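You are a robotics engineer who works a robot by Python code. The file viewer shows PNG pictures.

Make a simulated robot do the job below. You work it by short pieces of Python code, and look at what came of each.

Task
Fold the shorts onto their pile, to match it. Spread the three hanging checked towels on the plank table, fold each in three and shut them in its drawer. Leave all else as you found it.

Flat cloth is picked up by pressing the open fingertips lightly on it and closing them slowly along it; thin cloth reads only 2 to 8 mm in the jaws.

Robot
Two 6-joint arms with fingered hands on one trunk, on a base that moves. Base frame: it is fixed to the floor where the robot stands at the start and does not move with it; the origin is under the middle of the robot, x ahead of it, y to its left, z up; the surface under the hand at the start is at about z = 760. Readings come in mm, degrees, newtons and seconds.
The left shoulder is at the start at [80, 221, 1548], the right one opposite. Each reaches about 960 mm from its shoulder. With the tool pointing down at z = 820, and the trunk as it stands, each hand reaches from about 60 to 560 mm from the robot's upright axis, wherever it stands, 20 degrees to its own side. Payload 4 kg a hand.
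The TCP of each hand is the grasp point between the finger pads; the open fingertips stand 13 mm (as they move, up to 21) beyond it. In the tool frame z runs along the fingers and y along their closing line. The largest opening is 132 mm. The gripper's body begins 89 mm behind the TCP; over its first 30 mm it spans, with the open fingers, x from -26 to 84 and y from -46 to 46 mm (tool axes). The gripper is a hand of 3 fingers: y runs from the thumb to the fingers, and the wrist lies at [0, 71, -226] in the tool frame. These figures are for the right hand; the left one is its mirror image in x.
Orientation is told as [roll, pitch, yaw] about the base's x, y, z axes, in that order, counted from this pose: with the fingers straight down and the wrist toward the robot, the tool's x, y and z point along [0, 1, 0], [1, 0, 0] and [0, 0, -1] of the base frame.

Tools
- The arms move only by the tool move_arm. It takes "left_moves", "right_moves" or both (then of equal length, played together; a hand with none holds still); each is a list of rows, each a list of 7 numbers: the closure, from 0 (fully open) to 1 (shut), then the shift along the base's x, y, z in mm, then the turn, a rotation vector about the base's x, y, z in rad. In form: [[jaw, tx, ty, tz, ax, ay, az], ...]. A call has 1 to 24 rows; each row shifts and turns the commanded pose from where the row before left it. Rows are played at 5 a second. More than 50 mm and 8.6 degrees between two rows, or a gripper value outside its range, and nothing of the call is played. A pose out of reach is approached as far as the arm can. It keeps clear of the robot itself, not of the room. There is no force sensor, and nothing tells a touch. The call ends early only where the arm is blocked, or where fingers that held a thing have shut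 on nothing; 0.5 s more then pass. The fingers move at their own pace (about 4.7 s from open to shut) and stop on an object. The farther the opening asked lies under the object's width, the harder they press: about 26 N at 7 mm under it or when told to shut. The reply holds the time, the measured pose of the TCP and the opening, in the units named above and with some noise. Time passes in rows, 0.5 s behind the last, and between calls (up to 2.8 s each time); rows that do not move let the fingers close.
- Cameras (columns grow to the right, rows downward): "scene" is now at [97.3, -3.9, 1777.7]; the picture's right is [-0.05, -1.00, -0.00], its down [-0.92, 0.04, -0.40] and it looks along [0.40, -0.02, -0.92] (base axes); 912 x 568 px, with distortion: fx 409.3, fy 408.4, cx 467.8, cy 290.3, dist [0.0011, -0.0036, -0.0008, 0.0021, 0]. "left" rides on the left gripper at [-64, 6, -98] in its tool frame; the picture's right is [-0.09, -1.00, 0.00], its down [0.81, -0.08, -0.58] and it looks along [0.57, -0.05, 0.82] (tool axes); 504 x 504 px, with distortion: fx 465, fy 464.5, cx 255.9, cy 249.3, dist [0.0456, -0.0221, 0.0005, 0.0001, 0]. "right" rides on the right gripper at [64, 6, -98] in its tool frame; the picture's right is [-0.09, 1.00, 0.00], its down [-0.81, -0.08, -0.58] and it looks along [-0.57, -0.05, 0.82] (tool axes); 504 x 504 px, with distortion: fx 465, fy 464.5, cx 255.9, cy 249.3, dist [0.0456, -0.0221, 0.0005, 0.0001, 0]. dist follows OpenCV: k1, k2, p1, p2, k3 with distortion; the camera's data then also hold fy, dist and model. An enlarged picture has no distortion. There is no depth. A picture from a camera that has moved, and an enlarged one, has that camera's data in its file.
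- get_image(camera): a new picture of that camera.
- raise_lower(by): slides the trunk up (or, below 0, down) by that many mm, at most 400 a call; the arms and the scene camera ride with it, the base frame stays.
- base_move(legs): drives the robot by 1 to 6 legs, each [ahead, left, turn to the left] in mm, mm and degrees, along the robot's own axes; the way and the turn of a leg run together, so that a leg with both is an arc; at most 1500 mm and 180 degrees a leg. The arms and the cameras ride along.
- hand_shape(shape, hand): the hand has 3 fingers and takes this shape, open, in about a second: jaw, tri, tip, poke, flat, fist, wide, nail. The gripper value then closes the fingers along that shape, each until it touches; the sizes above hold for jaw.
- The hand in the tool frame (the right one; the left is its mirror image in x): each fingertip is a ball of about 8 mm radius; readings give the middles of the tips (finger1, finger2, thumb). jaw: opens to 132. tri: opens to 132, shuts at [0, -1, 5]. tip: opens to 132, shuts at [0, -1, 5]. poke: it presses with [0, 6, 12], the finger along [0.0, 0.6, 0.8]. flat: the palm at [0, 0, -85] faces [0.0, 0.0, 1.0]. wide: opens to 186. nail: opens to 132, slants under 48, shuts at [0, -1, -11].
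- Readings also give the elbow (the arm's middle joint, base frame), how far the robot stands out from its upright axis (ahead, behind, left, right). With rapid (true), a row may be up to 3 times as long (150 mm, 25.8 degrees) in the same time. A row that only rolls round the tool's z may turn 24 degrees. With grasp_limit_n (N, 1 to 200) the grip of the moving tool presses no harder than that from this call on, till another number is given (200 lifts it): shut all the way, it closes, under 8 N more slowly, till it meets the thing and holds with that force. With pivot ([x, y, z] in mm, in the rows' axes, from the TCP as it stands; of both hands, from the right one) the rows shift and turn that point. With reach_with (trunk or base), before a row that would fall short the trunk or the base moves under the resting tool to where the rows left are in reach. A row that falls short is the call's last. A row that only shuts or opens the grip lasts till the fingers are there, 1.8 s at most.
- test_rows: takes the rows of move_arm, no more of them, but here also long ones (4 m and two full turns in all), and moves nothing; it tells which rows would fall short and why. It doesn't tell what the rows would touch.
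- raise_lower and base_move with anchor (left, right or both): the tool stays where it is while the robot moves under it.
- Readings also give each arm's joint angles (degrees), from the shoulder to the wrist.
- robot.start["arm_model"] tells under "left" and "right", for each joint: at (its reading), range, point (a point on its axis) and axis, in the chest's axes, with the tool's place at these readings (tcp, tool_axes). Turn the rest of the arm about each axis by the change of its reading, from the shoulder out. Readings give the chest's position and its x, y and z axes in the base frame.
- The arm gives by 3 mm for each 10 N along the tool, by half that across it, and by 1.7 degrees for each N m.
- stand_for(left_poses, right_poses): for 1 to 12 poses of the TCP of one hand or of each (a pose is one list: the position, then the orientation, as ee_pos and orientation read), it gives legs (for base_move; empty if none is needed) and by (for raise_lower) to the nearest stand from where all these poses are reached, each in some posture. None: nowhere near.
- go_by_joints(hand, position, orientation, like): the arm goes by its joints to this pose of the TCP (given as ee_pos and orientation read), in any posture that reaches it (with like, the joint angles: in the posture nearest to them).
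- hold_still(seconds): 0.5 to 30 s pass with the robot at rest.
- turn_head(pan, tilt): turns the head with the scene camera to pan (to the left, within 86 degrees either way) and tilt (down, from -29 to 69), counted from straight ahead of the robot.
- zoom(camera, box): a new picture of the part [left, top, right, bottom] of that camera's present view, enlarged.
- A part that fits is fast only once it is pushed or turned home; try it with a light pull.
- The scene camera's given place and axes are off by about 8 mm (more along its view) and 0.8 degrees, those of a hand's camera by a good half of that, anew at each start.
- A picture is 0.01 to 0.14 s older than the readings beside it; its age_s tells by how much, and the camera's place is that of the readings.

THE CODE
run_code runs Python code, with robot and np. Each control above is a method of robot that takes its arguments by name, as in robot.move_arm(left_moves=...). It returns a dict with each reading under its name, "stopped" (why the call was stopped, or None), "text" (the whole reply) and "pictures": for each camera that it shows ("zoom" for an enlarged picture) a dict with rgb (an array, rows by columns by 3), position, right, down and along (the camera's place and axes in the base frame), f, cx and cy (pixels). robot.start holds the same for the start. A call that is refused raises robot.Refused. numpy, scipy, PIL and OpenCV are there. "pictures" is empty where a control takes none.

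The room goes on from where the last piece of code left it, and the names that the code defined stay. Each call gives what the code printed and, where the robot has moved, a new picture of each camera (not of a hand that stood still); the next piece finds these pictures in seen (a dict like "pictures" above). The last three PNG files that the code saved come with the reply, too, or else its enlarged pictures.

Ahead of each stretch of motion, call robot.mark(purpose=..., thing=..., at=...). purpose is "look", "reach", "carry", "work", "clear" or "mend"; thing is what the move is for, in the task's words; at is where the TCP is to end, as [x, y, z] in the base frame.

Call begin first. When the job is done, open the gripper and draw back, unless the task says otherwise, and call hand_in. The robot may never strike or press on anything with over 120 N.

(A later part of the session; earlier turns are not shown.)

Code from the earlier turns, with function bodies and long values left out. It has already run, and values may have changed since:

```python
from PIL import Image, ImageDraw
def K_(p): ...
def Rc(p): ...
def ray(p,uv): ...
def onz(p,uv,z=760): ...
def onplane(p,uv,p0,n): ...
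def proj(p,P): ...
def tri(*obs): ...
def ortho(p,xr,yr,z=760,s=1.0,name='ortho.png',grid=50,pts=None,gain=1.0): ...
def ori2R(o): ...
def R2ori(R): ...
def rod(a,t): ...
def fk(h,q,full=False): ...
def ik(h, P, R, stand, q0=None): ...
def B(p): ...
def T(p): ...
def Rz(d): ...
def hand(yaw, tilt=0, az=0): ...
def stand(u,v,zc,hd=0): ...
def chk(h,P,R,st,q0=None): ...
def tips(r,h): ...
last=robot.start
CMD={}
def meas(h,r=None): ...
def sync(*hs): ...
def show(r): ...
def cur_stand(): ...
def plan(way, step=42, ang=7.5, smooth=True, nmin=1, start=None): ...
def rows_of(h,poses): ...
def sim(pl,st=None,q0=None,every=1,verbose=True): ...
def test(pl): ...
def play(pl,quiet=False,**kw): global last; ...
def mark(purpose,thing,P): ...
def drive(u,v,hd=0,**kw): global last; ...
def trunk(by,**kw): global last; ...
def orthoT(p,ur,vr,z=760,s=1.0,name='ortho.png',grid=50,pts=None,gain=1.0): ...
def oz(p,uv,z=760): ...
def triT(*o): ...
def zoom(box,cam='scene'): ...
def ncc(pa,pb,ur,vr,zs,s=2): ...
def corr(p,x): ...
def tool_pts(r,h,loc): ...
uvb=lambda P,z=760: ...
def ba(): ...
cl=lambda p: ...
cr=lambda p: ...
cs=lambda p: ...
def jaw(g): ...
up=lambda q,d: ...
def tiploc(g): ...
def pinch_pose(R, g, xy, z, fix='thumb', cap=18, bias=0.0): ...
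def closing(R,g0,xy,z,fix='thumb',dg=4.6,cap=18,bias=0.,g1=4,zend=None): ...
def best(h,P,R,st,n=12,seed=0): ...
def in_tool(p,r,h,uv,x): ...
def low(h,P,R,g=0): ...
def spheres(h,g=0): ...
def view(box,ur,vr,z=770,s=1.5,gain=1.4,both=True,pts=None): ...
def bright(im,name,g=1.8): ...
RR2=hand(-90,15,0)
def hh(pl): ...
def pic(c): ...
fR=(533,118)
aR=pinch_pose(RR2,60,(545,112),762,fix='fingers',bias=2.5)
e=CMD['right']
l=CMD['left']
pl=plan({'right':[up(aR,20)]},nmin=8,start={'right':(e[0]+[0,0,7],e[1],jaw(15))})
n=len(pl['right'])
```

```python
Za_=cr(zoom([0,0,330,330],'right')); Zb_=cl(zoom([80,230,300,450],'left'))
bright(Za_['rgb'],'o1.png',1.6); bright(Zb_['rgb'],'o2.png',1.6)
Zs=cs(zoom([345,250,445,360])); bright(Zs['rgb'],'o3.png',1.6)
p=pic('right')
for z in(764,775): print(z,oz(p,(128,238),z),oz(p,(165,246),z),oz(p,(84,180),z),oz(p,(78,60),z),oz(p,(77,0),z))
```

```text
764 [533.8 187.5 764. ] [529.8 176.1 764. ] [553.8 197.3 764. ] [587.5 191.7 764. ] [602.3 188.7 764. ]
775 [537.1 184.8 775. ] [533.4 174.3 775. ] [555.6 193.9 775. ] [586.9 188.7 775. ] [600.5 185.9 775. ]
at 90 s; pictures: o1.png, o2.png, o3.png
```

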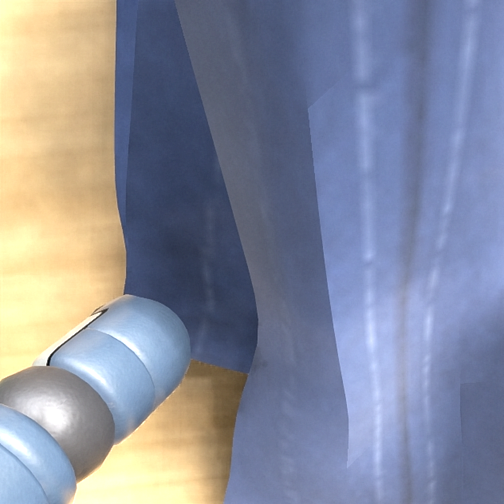

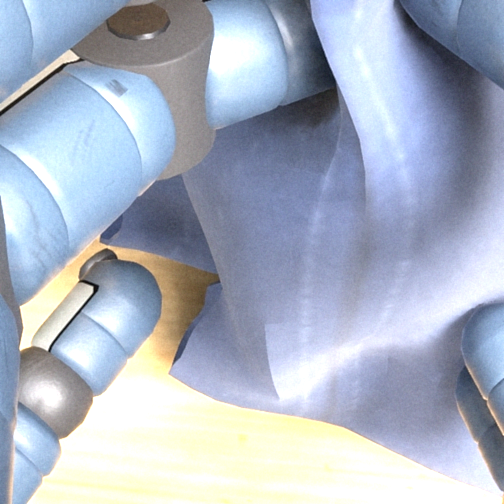

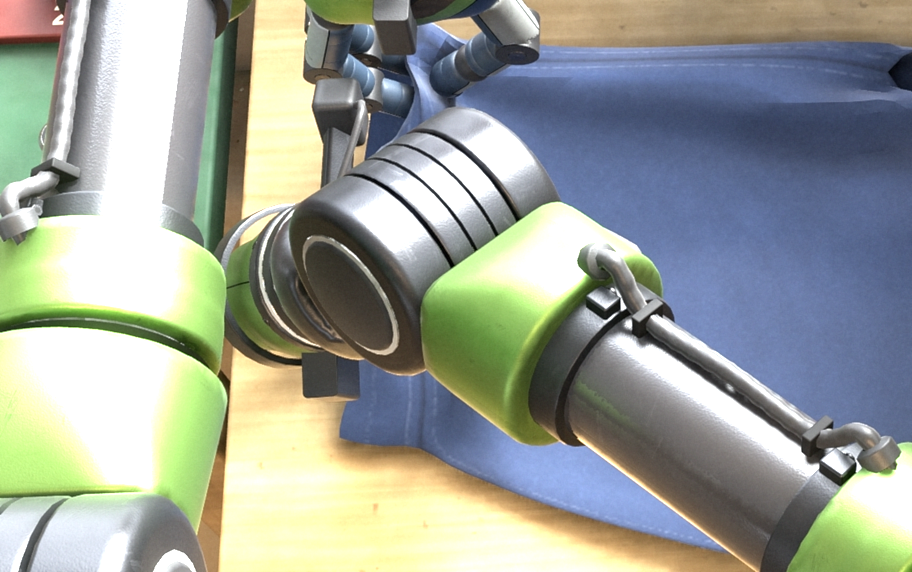

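```python
RR3=hand(-90,17,0); fR=(552,118)
aR=pinch_pose(RR3,72,fR,761,fix='fingers',bias=5); print(aR[0],(aR[0]+tiploc(72)@aR[1].T).ravel())
pl=plan({'right':[up(aR,14),aR]},step=7)
pl['right']=[(p,r,jaw(min(72,60+6*(i+1)))) for i,(p,r,j) in enumerate(pl['right'])]
pl2={'right':pl['right'],'left':[(CMD['left'][0],CMD['left'][1],1)]*len(pl['right'])}
print(hh(pl2)); test(pl)
play(pl)
V7=pic('right')
play({'right':closing(RR3,72,fR,760.5,fix='fingers',bias=5,g1=36,cap=16)})
Image.fromarray(V7['rgb']).save('o1.png')
```

```text
[550.5 162.1 775.1] [563.5 118.4 778.5 540.5 117.6 771.5 551.6 206.4 766.5]
17
every row is in reach
right fingertips at the last pose, as now bent (base frame): [[544.0, 192.0, 778.0], [522.0, 188.0, 771.0], [524.0, 265.0, 767.0]]
t 91.9 stopped None | stand [ 99.4 -26.6] 0.2 chest 1479.7
  left P [649.9 140.5 824.1] err [-1.1  0.2 -1.4] rot 0.2 gap 13.7 q [ -0.  15.   0.  69.  36. -85.  86.]
     tips [[-11.2, 10.9, 3.9], [12.3, 9.2, 3.4], [-0.5, -8.6, 0.5]] z [821.  821.3 823. ]
  right P [551.  163.8 778.8] err [0.5 1.7 3.7] rot 0.4 gap 70.1 q [-50.  19.   0.  54.  18. -38. 122.]
     tips [[12.6, 44.6, 5.8], [-11.1, 43.3, 5.3], [0.6, -43.5, 4.4]] z [781.6 775.  770.3]
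t 94.1 stopped None | stand [ 99.5 -26.6] 0.2 chest 1479.5
  left P [650.6 140.9 824.4] err [-0.4  0.6 -1.1] rot 0.2 gap 13.7 q [  0.  15.   0.  69.  36. -85.  86.]
     tips [[-11.2, 10.9, 3.9], [12.3, 9.2, 3.4], [-0.5, -8.6, 0.5]] z [821.3 821.6 823.3]
  right P [551.2 145.  776.1] err [0.7 0.7 1.5] rot 0.3 gap 24.3 q [-50.  19.   0.  55.  13. -42. 125.]
     tips [[11.9, 14.1, 3.8], [-12.0, 16.3, 2.7], [-0.1, -12.7, -0.1]] z [778.6 773.1 773.8]
at 94 s; pictures: scene, right, o1.png
```

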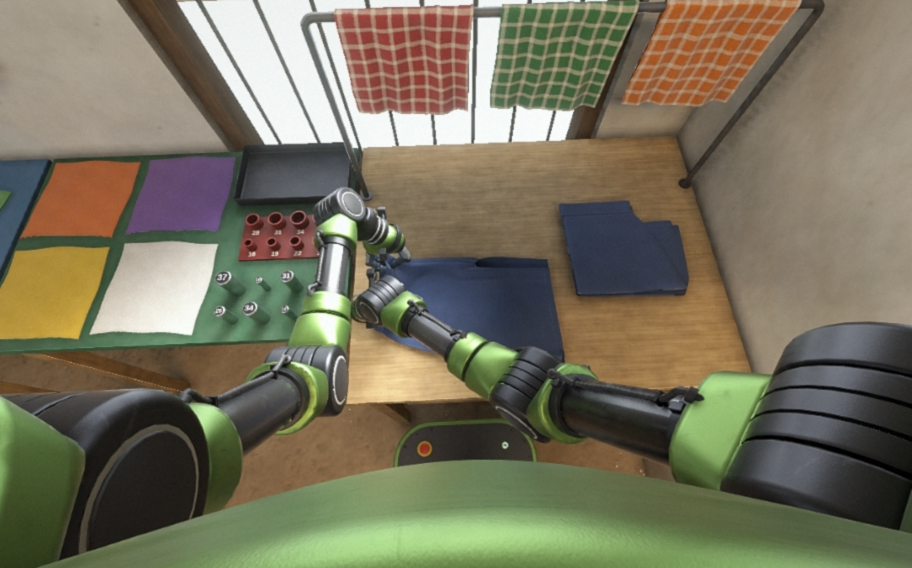

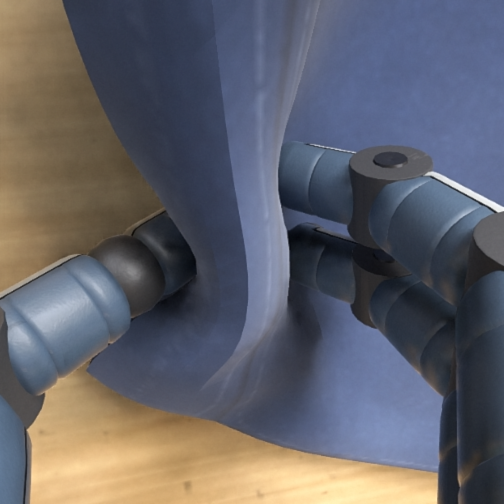

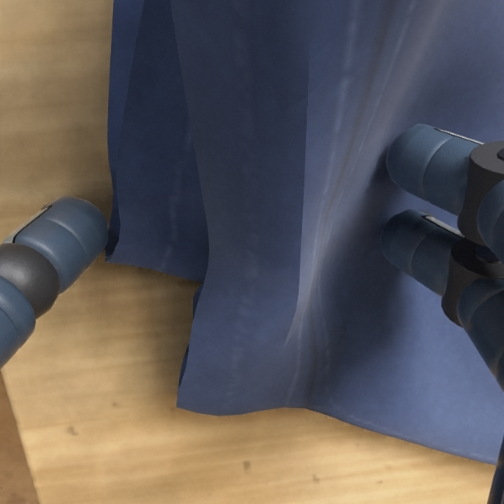

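```python
e=CMD['right']
play({'right':[(e[0]+[0,-1,0],e[1],jaw(g)) for g in(28,20,12,4)]+[(e[0]+[0,-1,0],e[1],1)]})
mark('work','shorts',(652,135,890))
pl=plan({'left':[((652,140,850),hand(90,6,90),1),((654,128,895),hand(90,14,90),1)],'right':[((545,142,845),rod([1,0,0],np.radians(10))@hand(-90,17),1),((540,128,895),rod([1,0,0],np.radians(16))@hand(-90,19),1)]},step=22)
print(hh(pl)); sim(pl,every=20); test(pl)
```

```text
t 95.9 stopped None | stand [ 99.5 -26.6] 0.2 chest 1479.5
  left P [650.5 140.9 824.3] err [-0.5  0.6 -1.2] rot 0.2 gap 13.7 q [  0.  15.   0.  69.  36. -85.  86.]
     tips [[-11.2, 10.9, 3.9], [12.3, 9.2, 3.4], [-0.5, -8.6, 0.5]] z [821.2 821.5 823.2]
  right P [551.6 143.7 776.2] err [1.1 0.5 1.6] rot 0.3 gap 16.0 q [-50.  18.   0.  55.  12. -42. 126.]
     tips [[12.4, 12.3, 3.1], [-12.1, 12.8, 2.5], [0.4, -9.7, -0.2]] z [779.2 772.8 774.7]
10
left 0 [651. 140. 829.] q [ -0.  15.  69.  36. -86.  87.] e 0 jump 1 elb [ 311.  195. 1128.] wr [ 648.  195. 1059.]
left 5 [654. 128. 895.] q [ -6.  15.  82.  26. -93.  99.] e 0 jump 4 elb [ 309.  181. 1128.] wr [ 651.  143. 1131.]
right 0 [549. 143. 795.] q [-48.  14.  64.  19. -43. 121.] e 0 jump 9 elb [ 262. -152. 1125.] wr [ 480.   91. 1016.]
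right 5 [540. 128. 895.] q [-41.  -0.  92.  40. -45. 110.] e 0 jump 5 elb [ 205. -223. 1105.] wr [ 463.    3. 1081.]
every row is in reach
left fingertips at the last pose, as now bent (base frame): [[644.0, 218.0, 893.0], [621.0, 213.0, 893.0], [635.0, 197.0, 891.0]]
right fingertips at the last pose, as now bent (base frame): [[535.0, 182.0, 893.0], [512.0, 180.0, 885.0], [520.0, 201.0, 898.0]]
at 96 s; pictures: scene, right
```

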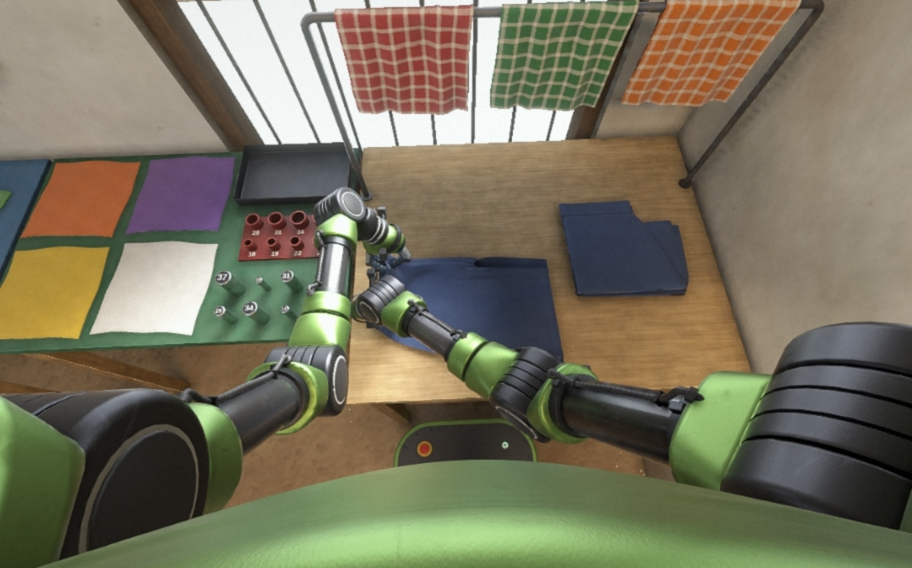

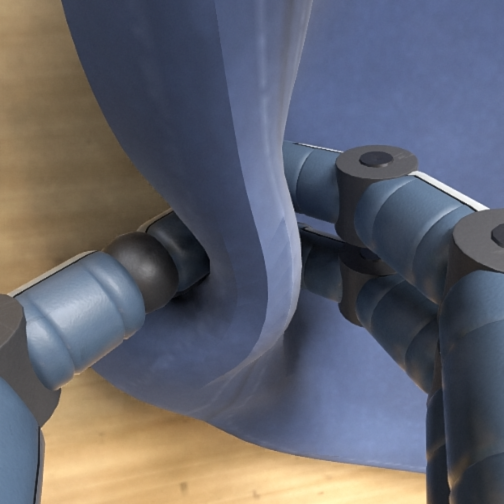

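```python
play(pl)
Zc=view([335,215,620,410],(310,760),(-380,260),both=True)
```

```text
t 97.7 stopped None | stand [ 99.4 -26.6] 0.2 chest 1479.5
  left P [652.  127.7 894.4] err [-2.  -0.3 -0.6] rot 0.2 gap 13.5 q [ -7.  15.   0.  83.  26. -94.  99.]
     tips [[-11.2, 10.9, 3.9], [12.3, 9.2, 3.4], [-0.5, -8.6, 0.5]] z [893.2 893.3 891.8]
  right P [540.9 128.1 895.8] err [0.9 0.1 0.8] rot 0.1 gap 12.3 q [-41.  -0.   0.  93.  39. -46. 110.]
     tips [[11.8, 10.8, 3.9], [-11.9, 12.1, 4.4], [0.5, -9.0, 0.9]] z [893.  884.8 897.6]
at 98 s; pictures: scene, right, left, o1.png, o2.png
```

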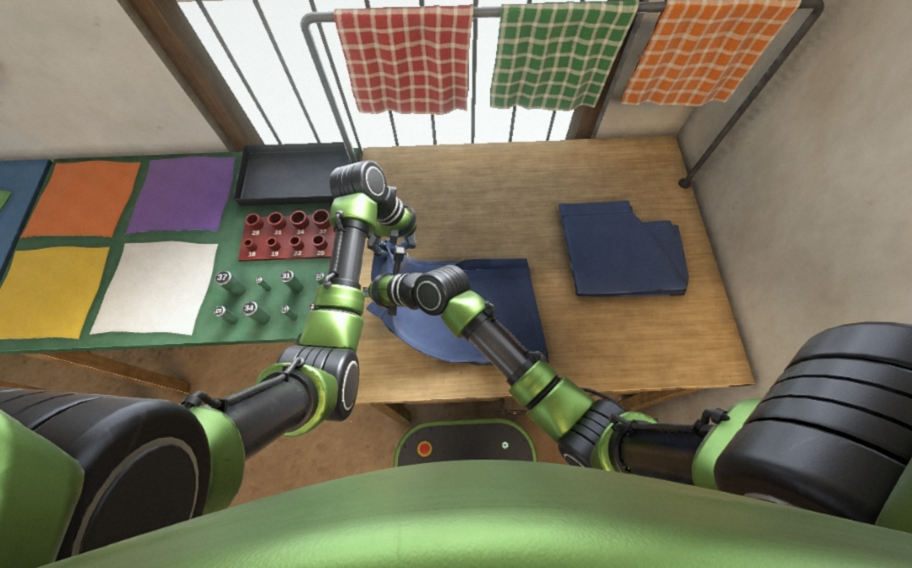

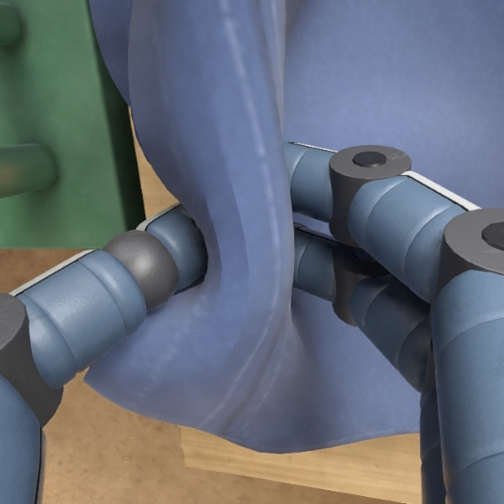

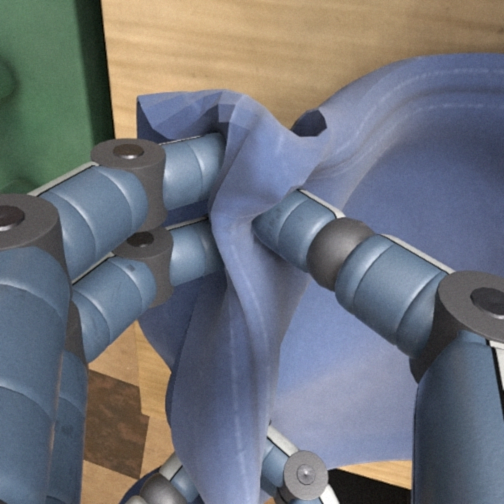

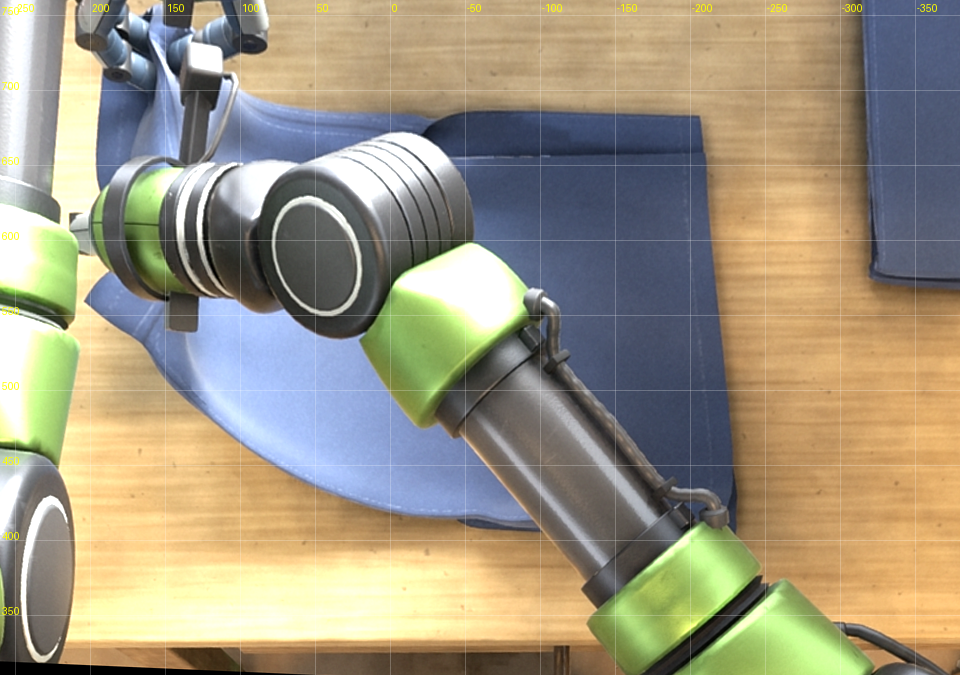

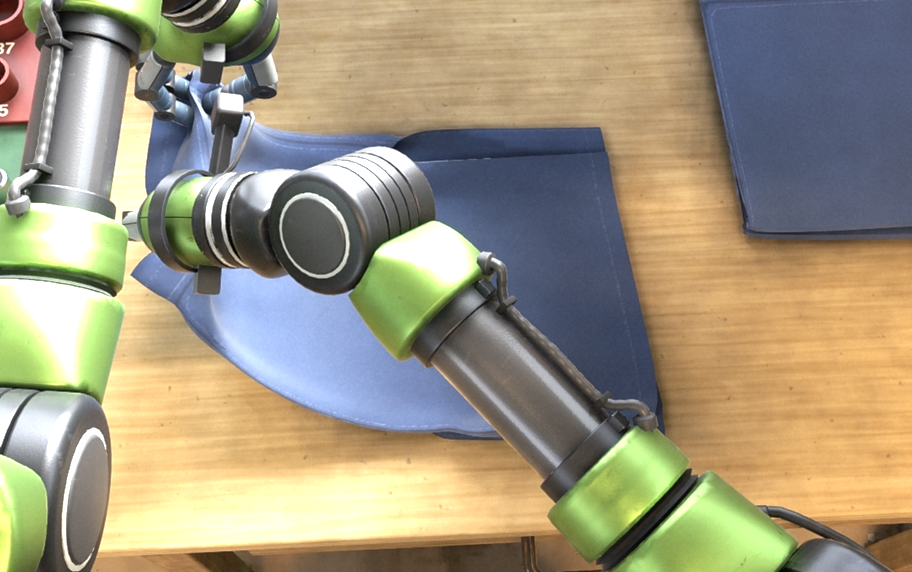

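```python
H0=np.array([682,-207.]); ax_=np.array([-0.075,0.997]); bx_=np.array([0.997,0.075])
def SP(s,b,z): return np.r_[H0+s*ax_+b*bx_,z]
def RLf(t): return Rz(4)@hand(90,t,90)
def RRf(t): return Rz(4)@rod([1,0,0],np.radians(t))@hand(-90,19)
pA=plan({'left':[(SP(300,-10,918),RLf(24),1)],'right':[(SP(300,-122,918),RRf(24),1)]},step=20)
res=sim(pA,every=20); print(hh(pA))
st=stand(125,-242,1440); d=np.array([26,-215,-40.])
s1={h:(pA[h][-1][0]+d,pA[h][-1][1],1) for h in pA}; print(s1['left'][0])
pB=plan({'left':[(SP(45,-12,830),RLf(40),1),(SP(20,-13,800),RLf(48),1)],'right':[(SP(45,-124,830),RRf(38),1),(SP(20,-125,800),RRf(46),1)]},step=22,start=s1)
sim(pB,st,{h:res[h][0] for h in res},every=2); print(hh(pB),[low(h,*pB[h][-1][:2],g=14) for h in pB])
```

```text
left 0 [653. 116. 903.] q [ -9.  15.  83.  22. -93. 103.] e 0 jump 4 elb [ 310.  173. 1129.] wr [ 650.  117. 1139.]
left 2 [650.  91. 918.] q [-15.  17.  82.  15. -94. 111.] e 0 jump 4 elb [ 317.  156. 1133.] wr [ 648.   66. 1153.]
right 0 [539. 113. 903.] q [-38.  -2.  95.  46. -47. 105.] e 0 jump 7 elb [ 195. -233. 1104.] wr [ 466.  -23. 1082.]
right 2 [538.  83. 918.] q [-31.  -6.  99.  57. -53.  95.] e 0 jump 6 elb [ 176. -247. 1103.] wr [ 472.  -72. 1084.]
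19
[ 675.5 -123.6  878. ]
left 0 [ 671. -136.  862.] q [-19.  18.  78.  10. -92. 114.] e 0 jump 5 elb [ 346.  -71. 1096.] wr [ 671. -183. 1094.]
left 2 [ 667. -162.  831.] q [-26.  23.  63.   0. -86. 120.] e 0 jump 8 elb [ 366. -101. 1111.] wr [ 670. -250. 1050.]
left 4 [ 668. -188.  800.] q [-31.  34.  37.  -7. -76. 127.] e 0 jump 15 elb [ 407. -145. 1150.] wr [ 673. -307. 1004.]
right 0 [ 559. -145.  862.] q [-27.  -8.  96.  67. -53.  85.] e 0 jump 10 elb [ 191. -468. 1064.] wr [ 494. -312. 1016.]
right 2 [ 555. -170.  831.] q [-19.  -9.  87.  85. -59.  67.] e 0 jump 9 elb [ 183. -469. 1064.] wr [ 492. -360.  957.]
right 4 [ 556. -196.  800.] q [-12.  -6.  74.  97. -69.  54.] e 0 jump 7 elb [ 198. -463. 1064.] wr [ 494. -402.  897.]
18 [(np.int64(0), array([ 668., -194.,  792.]), np.float64(783.4)), (np.int64(12), array([ 541., -223.,  788.]), np.float64(777.0))]
at 98 s; pictures: none, as the robot has not moved
```

```python
mark('work','shorts',(668,-188,800))
play(pA,quiet=True)
drive(124,-240); trunk(-40)
```

```text
t 101.3 stopped None | stand [ 124.1 -235.6] -0.1 chest 1479.5
  left P [ 672.4 -122.3  917.2] err [0. 0. 0.] rot 0.0 gap 13.5 q [-16.  17.   0.  83.  15. -94. 112.]
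     tips [[-11.2, 10.9, 3.9], [12.3, 9.2, 3.4], [0.2, -8.9, -0.3]] z [918.  917.8 913.9]
  right P [ 562.3 -130.2  918.5] err [0. 0. 0.] rot 0.0 gap 12.3 q [-30.  -6.   0. 100.  57. -54.  94.]
     tips [[11.8, 10.8, 3.9], [-11.9, 12.1, 4.4], [0.5, -9.0, 0.9]] z [914.3 906.2 921.5]
t 102.4 stopped None | stand [ 124.1 -235.5] -0.1 chest 1439.8
  left P [ 672.2 -122.9  878.6] err [0. 0. 0.] rot 0.0 gap 13.5 q [-16.  17.   0.  83.  15. -94. 112.]
     tips [[-11.2, 10.9, 3.9], [12.3, 9.2, 3.4], [0.2, -8.9, -0.3]] z [879.4 879.2 875.3]
  right P [ 563.2 -130.5  879.6] err [0. 0. 0.] rot 0.0 gap 12.3 q [-30.  -6.   0. 100.  57. -54.  94.]
     tips [[11.8, 10.8, 3.9], [-11.9, 12.1, 4.4], [0.5, -9.0, 0.9]] z [875.4 867.3 882.6]
at 102 s; pictures: scene, right, left
```

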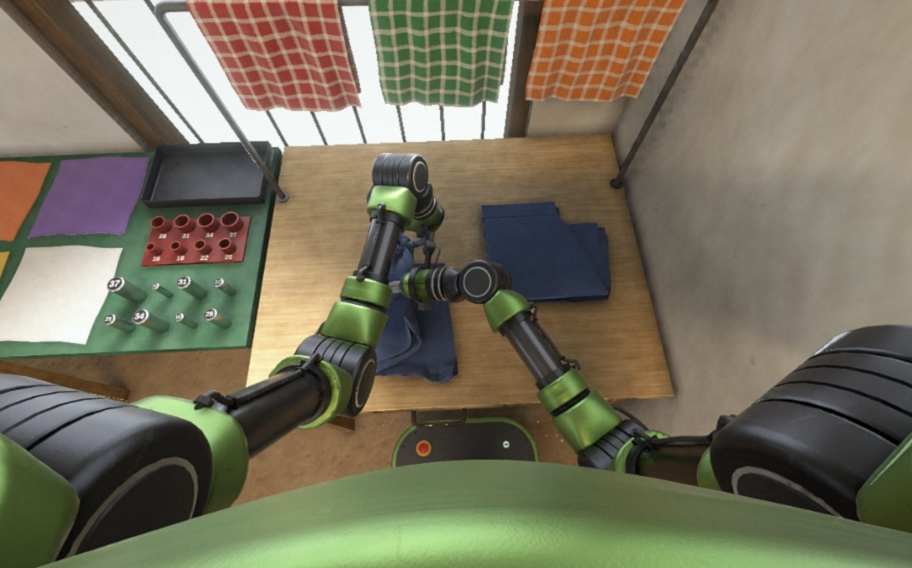

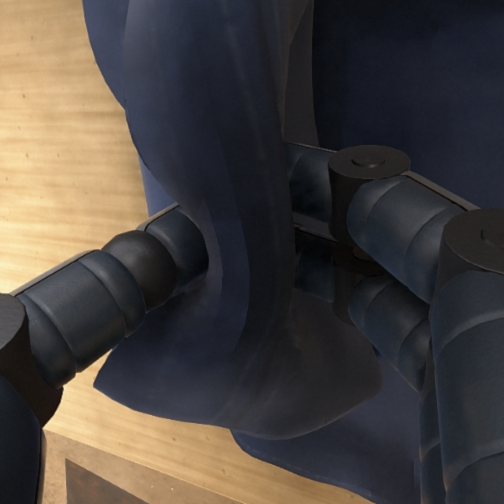

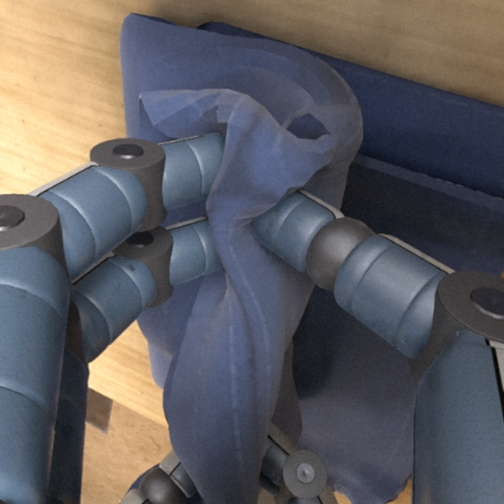

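```python
Zc=view([290,190,620,420],(330,780),(-400,160),both=True)
```

```text
at 102 s; pictures: o1.png, o2.png
```

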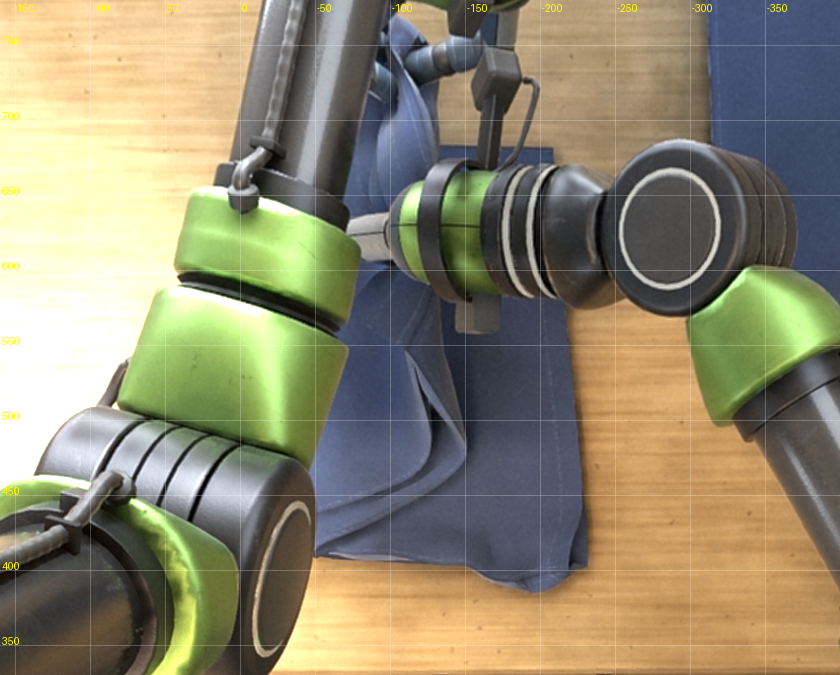

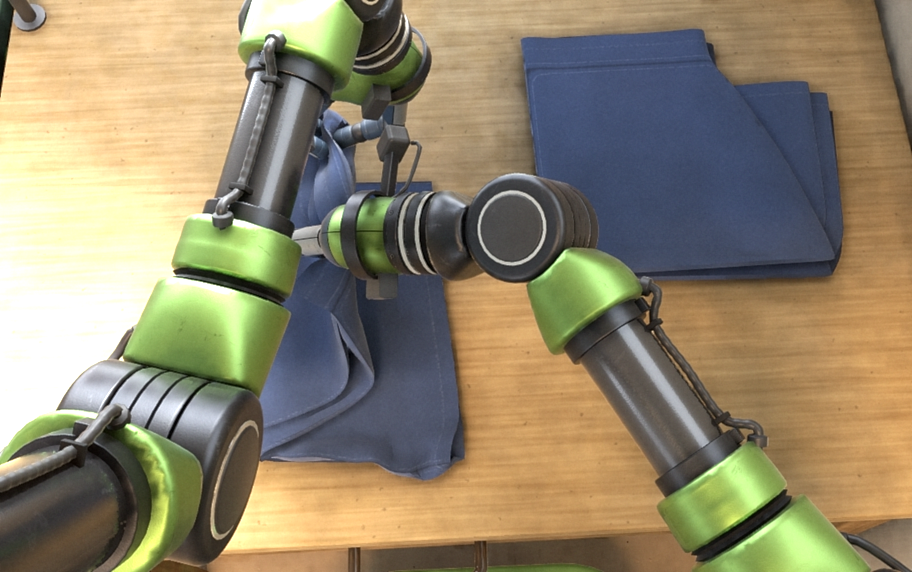

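```python
pB=plan({'left':[(SP(42,-12,838),RLf(42),1),(SP(16,-13,806),RLf(54),1)],'right':[(SP(42,-124,838),RRf(40),1),(SP(16,-125,806),RRf(52),1)]},step=20)
print(hh(pB),[low(h,*pB[h][-1][:2],g=14) for h in pB]); sim(pB,every=20); test(pB)
```

```text
17 [(np.int64(2), array([ 672., -250.,  797.]), np.float64(784.1)), (np.int64(12), array([ 542., -226.,  791.]), np.float64(780.4))]
left 0 [ 670. -135.  868.] q [-19.  18.  79.  10. -92. 114.] e 0 jump 5 elb [ 346.  -66. 1096.] wr [ 670. -181. 1100.]
left 5 [ 668. -192.  806.] q [-34.  46.  12. -12. -67. 133.] e 1 jump 31 elb [ 448. -179. 1208.] wr [ 673. -330.  997.]
right 0 [ 560. -143.  869.] q [-27.  -8.  97.  67. -54.  86.] e 0 jump 9 elb [ 188. -462. 1064.] wr [ 494. -311. 1022.]
right 5 [ 556. -200.  806.] q [ -8.  -5.  69. 101. -75.  51.] e 0 jump 8 elb [ 205. -455. 1063.] wr [ 495. -415.  882.]
every row is in reach
left fingertips at the last pose, as now bent (base frame): [[696.0, -99.0, 811.0], [673.0, -106.0, 810.0], [687.0, -116.0, 797.0]]
right fingertips at the last pose, as now bent (base frame): [[589.0, -137.0, 796.0], [566.0, -135.0, 791.0], [574.0, -126.0, 811.0]]
at 102 s; pictures: scene
```

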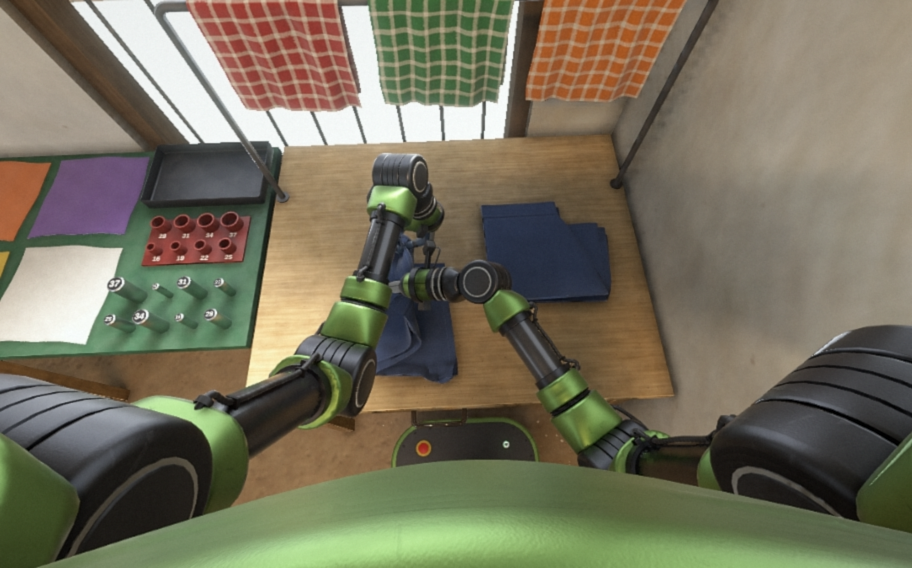

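```python
trunk(-80,anchor='both')
pB=plan({'left':[(SP(42,-12,838),RLf(42),1),(SP(16,-13,806),RLf(54),1)],'right':[(SP(42,-124,838),RRf(40),1),(SP(16,-125,806),RRf(52),1)]},step=20)
sim(pB,every=20); play(pB)
Zc=view([290,170,620,420],(330,780),(-400,160),both=False)
```

```text
t 104.1 stopped None | stand [ 124.1 -235.5] -0.1 chest 1361.2
  left P [ 672.  -122.8  878.2] err [0. 0. 0.] rot 0.0 gap 13.5 q [ -16.   19.    0.   94.   16. -106.  115.]
     tips [[-11.2, 10.9, 3.9], [12.3, 9.2, 3.4], [0.2, -8.9, -0.3]] z [879.  878.8 874.9]
  right P [ 562.4 -131.   879.2] err [0. 0. 0.] rot 0.0 gap 12.2 q [-30.  -5.   0. 112.  50. -62. 107.]
     tips [[11.8, 10.8, 3.9], [-11.9, 12.1, 4.4], [0.5, -9.0, 0.9]] z [875.  866.9 882.2]
left 0 [ 670. -136.  868.] q [ -20.   20.   90.   10. -105.  117.] e 0 jump 5 elb [ 354.  -69. 1022.] wr [ 670. -182. 1099.]
left 5 [ 668. -192.  806.] q [-34.  32.  52. -11. -93. 128.] e 0 jump 11 elb [ 395. -144. 1065.] wr [ 675. -331.  996.]
right 0 [ 559. -144.  868.] q [-26.  -8. 110.  59. -60. 100.] e 0 jump 9 elb [ 187. -463.  985.] wr [ 494. -311. 1022.]
right 5 [ 556. -200.  806.] q [ -8. -11.  89.  97. -73.  65.] e 0 jump 6 elb [ 170. -460.  986.] wr [ 495. -415.  882.]
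t 105.9 stopped None | stand [ 124.1 -235.5] -0.1 chest 1361.2
  left P [ 667.9 -192.9  805.1] err [ 0.  -0.9 -0.9] rot 0.2 gap 13.1 q [-34.  32.   0.  53. -11. -94. 128.]
     tips [[-11.9, 11.7, 4.7], [12.3, 10.0, 3.0], [0.7, -7.6, -0.5]] z [811.8 811.5 799.2]
  right P [ 556.7 -201.1  805.7] err [ 0.5 -0.7 -0.3] rot 0.2 gap 12.2 q [ -8. -10.   0.  89.  97. -73.  65.]
     tips [[11.8, 10.8, 3.9], [-12.0, 11.0, 3.5], [0.5, -9.0, 0.9]] z [797.2 792.6 812.4]
at 106 s; pictures: scene, right, left, o1.png
```

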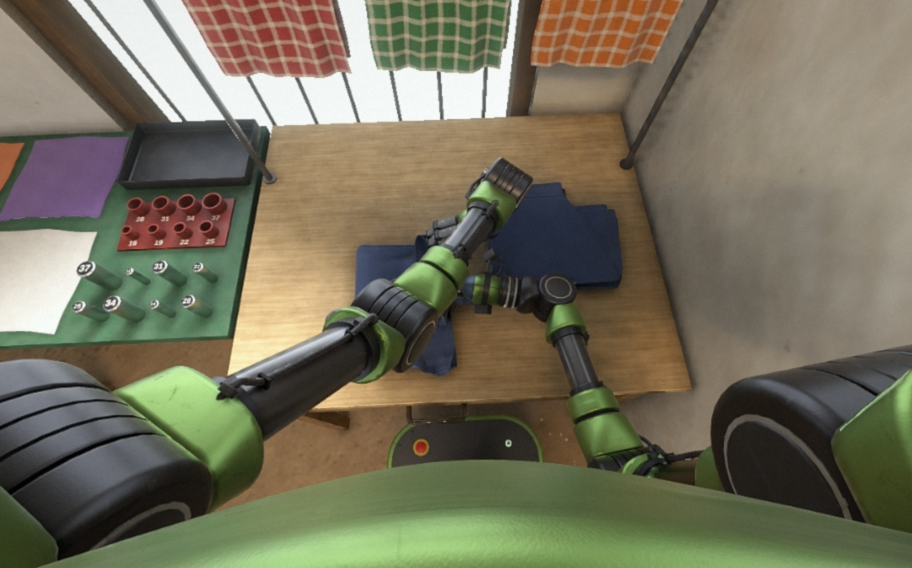

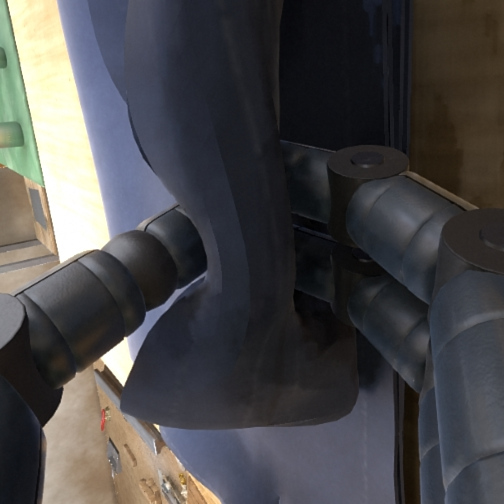

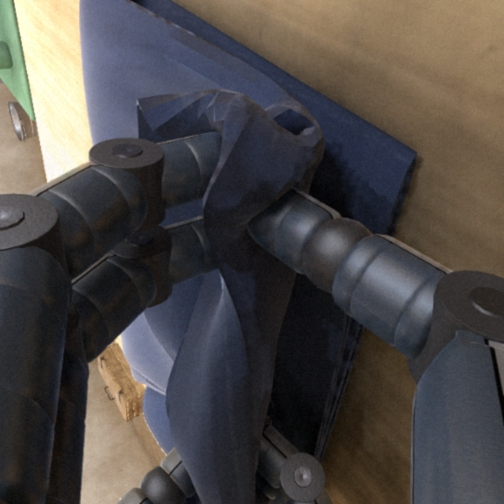

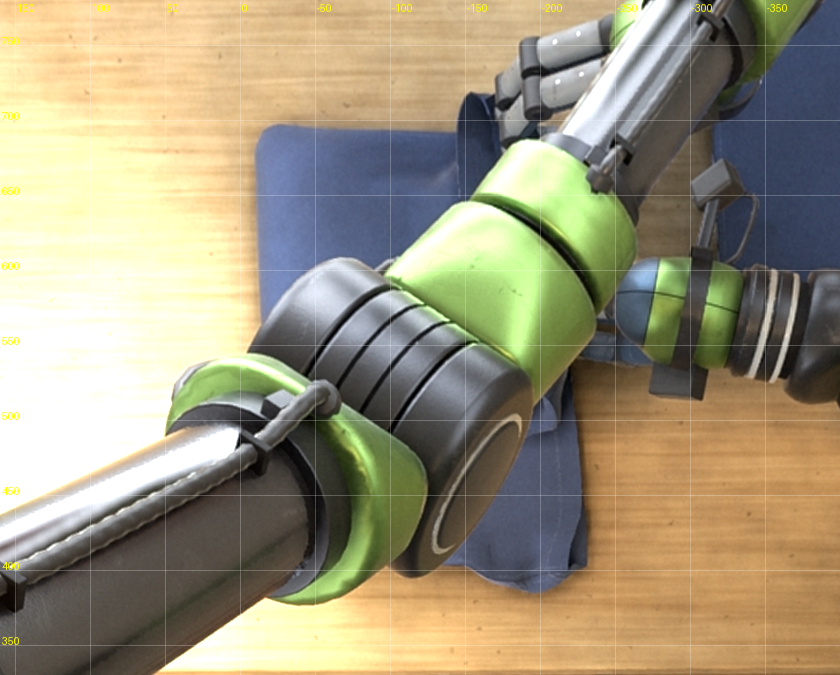

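```python
mark('clear','shorts',(668,-275,850))
l=CMD['left']; e=CMD['right']; pl={'left':[],'right':[]}
for i in range(1,10):
    g=13+5.5*i
    pl['left'].append((l[0]+l[1][:,1]*(g-13)/2*0.9+[0,-2.2*i,0],l[1],jaw(g)))
    pl['right'].append((e[0]-e[1][:,1]*(g-13)/2*0.9+[0,-2.2*i,0],e[1],jaw(g)))
s={h:pl[h][-1] for h in pl}; print(s['left'][0],s['right'][0])
p2=plan({'left':[(s['left'][0]+[0,-45,6],RLf(46),jaw(62)),((664,-262,880),RLf(30),jaw(62))],'right':[(s['right'][0]+[0,-45,6],RRf(46),jaw(62)),((540,-275,880),RRf(30),jaw(62))]},step=20,start=s)
pl={h:pl[h]+p2[h] for h in pl}
print(hh(pl),[min([low(h,p,r,132*(1-j)) for p,r,j in pl[h]],key=lambda x:x[2]) for h in pl]); sim(pl,every=30); test(pl)
```

```text
[ 666.9 -198.8  824. ] [ 555.2 -206.5  823.6]
18 [(np.int64(2), array([ 672., -252.,  798.]), np.float64(785.2)), (np.int64(12), array([ 542., -228.,  792.]), np.float64(780.9))]
left 0 [ 668. -193.  808.] q [-34.  32.  53. -11. -94. 128.] e 0 jump 0 elb [ 394. -144. 1065.] wr [ 674. -332.  998.]
left 14 [ 664. -262.  880.] q [ -33.   28.   78.    8. -100.  129.] e 0 jump 7 elb [ 380. -129. 1050.] wr [ 664. -312. 1111.]
right 0 [ 556. -201.  808.] q [ -8. -11.  90.  97. -73.  66.] e 0 jump 0 elb [ 169. -460.  986.] wr [ 494. -416.  884.]
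right 14 [ 540. -275.  880.] q [ -2. -16. 119.  70. -82.  89.] e 0 jump 7 elb [ 134. -458.  991.] wr [ 475. -446. 1029.]
every row is in reach
left fingertips at the last pose, as now bent (base frame): [[700.0, -166.0, 881.0], [677.0, -173.0, 881.0], [692.0, -188.0, 875.0]]
right fingertips at the last pose, as now bent (base frame): [[583.0, -215.0, 874.0], [560.0, -215.0, 868.0], [568.0, -200.0, 883.0]]
at 106 s; pictures: scene
```

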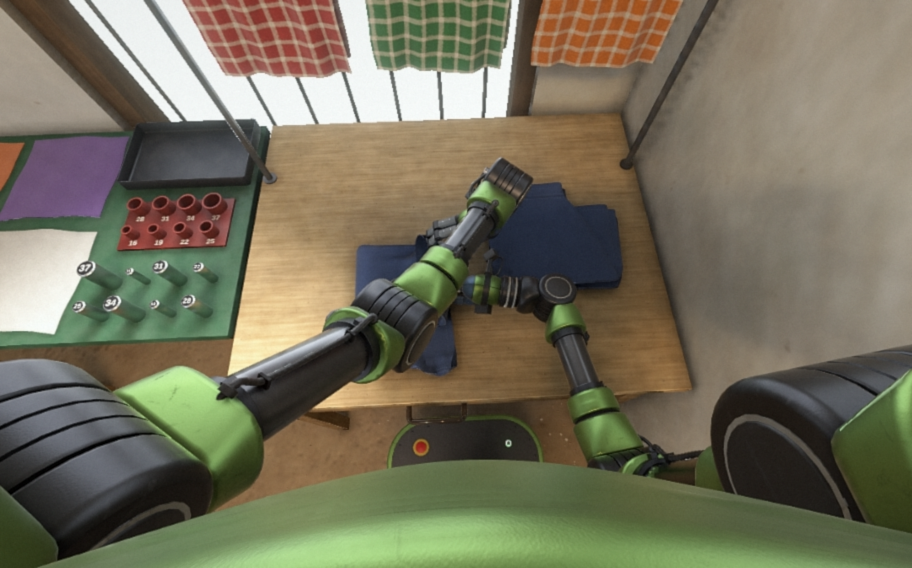

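```python
play({h:pl[h][:9] for h in pl})
```

```text
t 109.5 stopped None | stand [ 124.1 -235.5] -0.1 chest 1361.2
  left P [ 667.5 -199.3  823. ] err [ 0.6 -0.6 -1. ] rot 0.1 gap 61.9 q [-34.  32.   0.  56. -11. -97. 128.]
     tips [[-11.7, 39.4, 6.2], [11.9, 38.9, 5.2], [-0.6, -39.3, 3.8]] z [851.2 851.4 789. ]
  right P [ 555.  -205.6  823.2] err [-0.2  1.  -0.4] rot 0.3 gap 62.3 q [ -7. -11.   0.  93.  96. -73.  69.]
     tips [[11.2, 39.1, 5.6], [-12.4, 39.2, 4.9], [0.4, -40.6, 4.5]] z [791.3 787.  852.7]
at 109 s; pictures: scene, right, left
```

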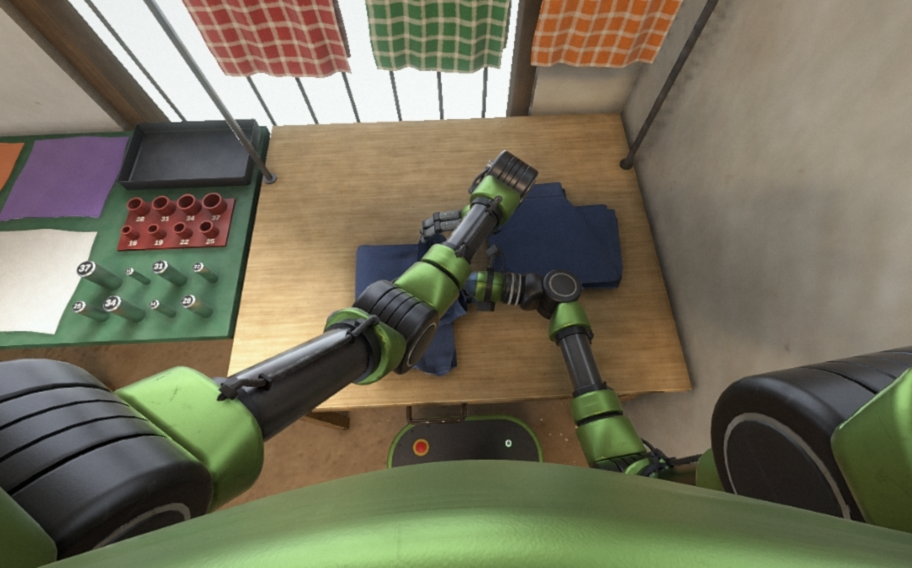

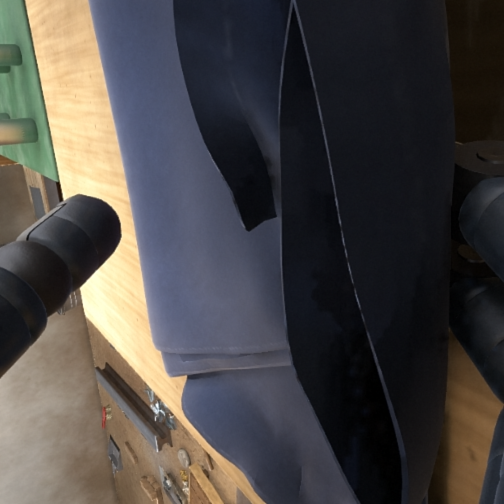

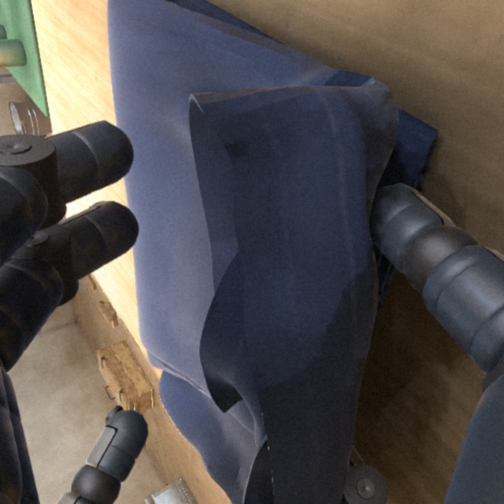

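```python
Pl=pic('left');Pr=pic('right')
print('lower half corner',triT((Pl,(225,410)),(Pr,(248,229))))
Zs=cs(zoom([390,200,520,340])); bright(Zs['rgb'],'o1.png',1.8)
bright(Pr['rgb'],'o2.png',2.5);bright(Pl['rgb'],'o3.png',2.2)
for u in(680,690,700): print('far corner if u',u,T(onplane(Pl,(190,95),B([u,0,0]),B([1,0,0]))),'apex',T(onplane(Pl,(392,95),B([u,0,0]),B([1,0,0]))))
print([np.round(T(t)) for t in tips(last,'left')],[np.round(T(t)) for t in tips(last,'right')])
```

```text
lower half corner (array([ 546.7, -187.4,  809.1]), [0.2, 0.2])
far corner if u 680 [ 680.  -148.1  812.4] apex [ 680.  -170.3  735.9]
far corner if u 690 [ 690.  -170.7  825.7] apex [ 690.  -189.1  762.3]
far corner if u 700 [ 700.  -193.3  839. ] apex [ 700.  -207.9  788.8]
[array([ 677., -170.,  851.]), array([ 654., -173.,  851.]), array([ 669., -219.,  789.])] [array([ 569., -227.,  791.]), array([ 546., -224.,  787.]), array([ 555., -177.,  853.])]
at 110 s; pictures: o1.png, o2.png, o3.png
```

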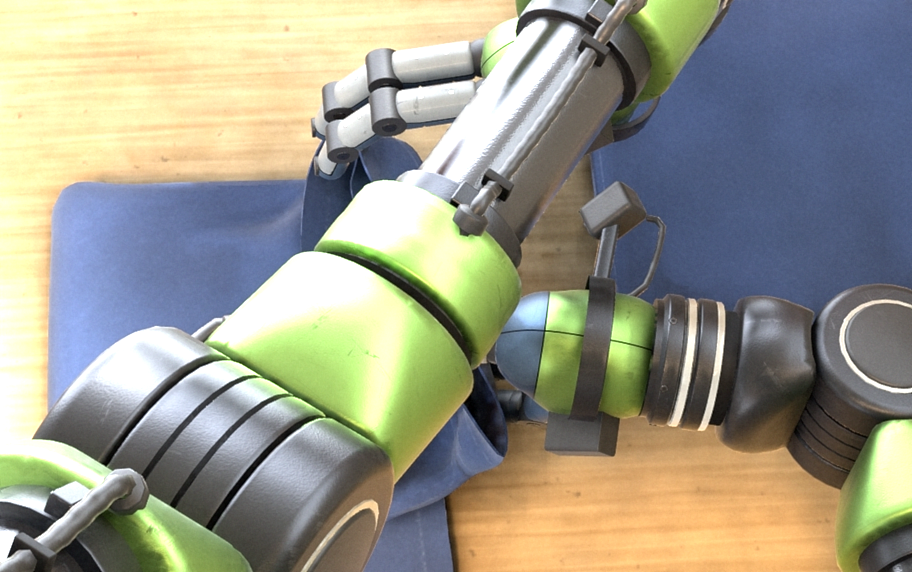

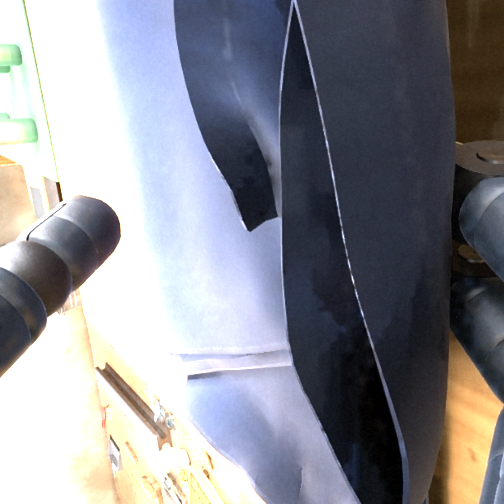

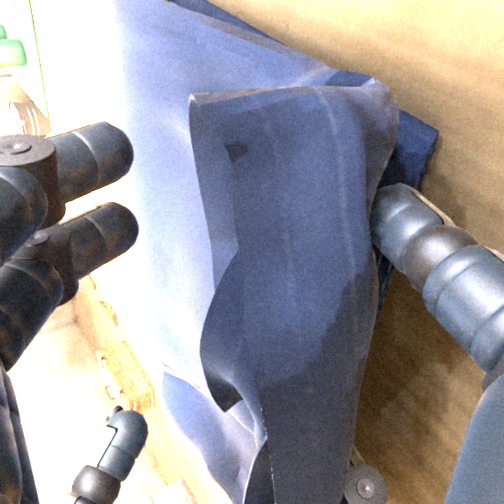

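```python
def by_digit(R,g,dig,pos):
    w=tiploc(g)@R.T; ref=w[2] if dig=='thumb' else w[:2].mean(0)
    return np.array(pos,float)-ref,R,jaw(g)
WL=[((667,-168,856),44,76),((667,-146,848),22,86),((667,-136,822),0,86),((667,-142,801),-14,86),((670,-200,795),-16,86),((674,-262,786),-19,80)]
WR=[((556,-176,858),42,76),((557,-156,850),22,86),((557,-148,822),0,86),((557,-154,800),-14,86),((560,-208,794),-16,86),((564,-268,785),-19,80)]
pl=plan({'left':[by_digit(RLf(t),g,'fingers',p) for p,t,g in WL],'right':[by_digit(RRf(t),g,'thumb',p) for p,t,g in WR]},step=22)
print(len(pl['left']),hh(pl),[min([low(h,p,r,132*(1-j)) for p,r,j in pl[h]],key=lambda x:x[2]) for h in pl]); sim(pl,every=4); test(pl)
for h in pl: print(np.array([(p+tiploc(132*(1-j))@r.T)[[0,2]][:,1:].ravel() for p,r,j in pl[h]]).round())
```

```text
15 18 [(np.int64(7), array([ 662., -265.,  790.]), np.float64(781.8)), (np.int64(0), array([ 563., -273.,  789.]), np.float64(781.0))]
left 0 [ 669. -204.  827.] q [-33.  30.  63.  -5. -97. 126.] e 0 jump 7 elb [ 385. -132. 1055.] wr [ 674. -318. 1033.]
left 4 [ 670. -193.  833.] q [-21.  19.  85.  20. -95. 119.] e 0 jump 7 elb [ 350.  -72. 1020.] wr [ 668. -195. 1070.]
left 8 [ 670. -189.  820.] q [ -8.  13.  88.  49. -88. 106.] e 0 jump 8 elb [ 319.  -30. 1004.] wr [ 659.  -77. 1029.]
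left 12 [ 674. -264.  812.] q [-14.  14.  82.  54. -79. 105.] e 0 jump 3 elb [ 328.  -46. 1008.] wr [ 662. -130. 1008.]
left 14 [ 677. -305.  806.] q [-18.  16.  77.  56. -73. 105.] e 0 jump 3 elb [ 337.  -58. 1013.] wr [ 664. -164.  997.]
right 0 [ 557. -213.  828.] q [ -8. -12.  99.  87. -72.  74.] e 0 jump 9 elb [ 158. -462.  987.] wr [ 495. -416.  930.]
right 4 [ 559. -204.  833.] q [-22. -10. 111.  52. -67.  97.] e 0 jump 10 elb [ 173. -467.  986.] wr [ 492. -341. 1014.]
right 8 [ 559. -202.  818.] q [-38.  -3. 108.  17. -76. 115.] e 0 jump 8 elb [ 216. -444.  985.] wr [ 485. -236. 1041.]
right 12 [ 563. -273.  810.] q [-31.  -7. 111.  15. -80. 109.] e 0 jump 2 elb [ 196. -459.  985.] wr [ 487. -282. 1035.]
right 14 [ 566. -313.  804.] q [-26.  -9. 112.  15. -81. 103.] e 0 jump 3 elb [ 183. -465.  985.] wr [ 489. -314. 1029.]
every row is in reach
left fingertips at the last pose, as now bent (base frame): [[714.0, -186.0, 787.0], [691.0, -190.0, 788.0], [716.0, -261.0, 815.0]]
right fingertips at the last pose, as now bent (base frame): [[619.0, -277.0, 816.0], [597.0, -283.0, 809.0], [594.0, -206.0, 788.0]]
[[-171.  855. -232.  791.]
 [-165.  855. -238.  796.]
 [-158.  854. -240.  802.]
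 [-150.  850. -241.  808.]
 [-144.  844. -241.  814.]
 [-140.  836. -240.  818.]
 [-137.  827. -239.  822.]
 [-137.  817. -239.  825.]
 [-141.  806. -240.  826.]
 [-148.  800. -246.  826.]
 [-170.  798. -268.  826.]
 [-196.  796. -294.  825.]
 [-218.  793. -314.  823.]
 [-241.  790. -333.  821.]
 [-263.  786. -353.  819.]]
[[-242.  796. -178.  857.]
 [-248.  801. -173.  857.]
 [-250.  806. -166.  855.]
 [-251.  812. -159.  852.]
 [-251.  817. -154.  846.]
 [-251.  820. -150.  837.]
 [-250.  823. -148.  827.]
 [-250.  825. -149.  817.]
 [-251.  826. -152.  805.]
 [-257.  827. -159.  799.]
 [-277.  826. -179.  797.]
 [-301.  825. -204.  795.]
 [-320.  824. -225.  792.]
 [-339.  821. -246.  789.]
 [-358.  819. -268.  785.]]
at 110 s; pictures: scene
```

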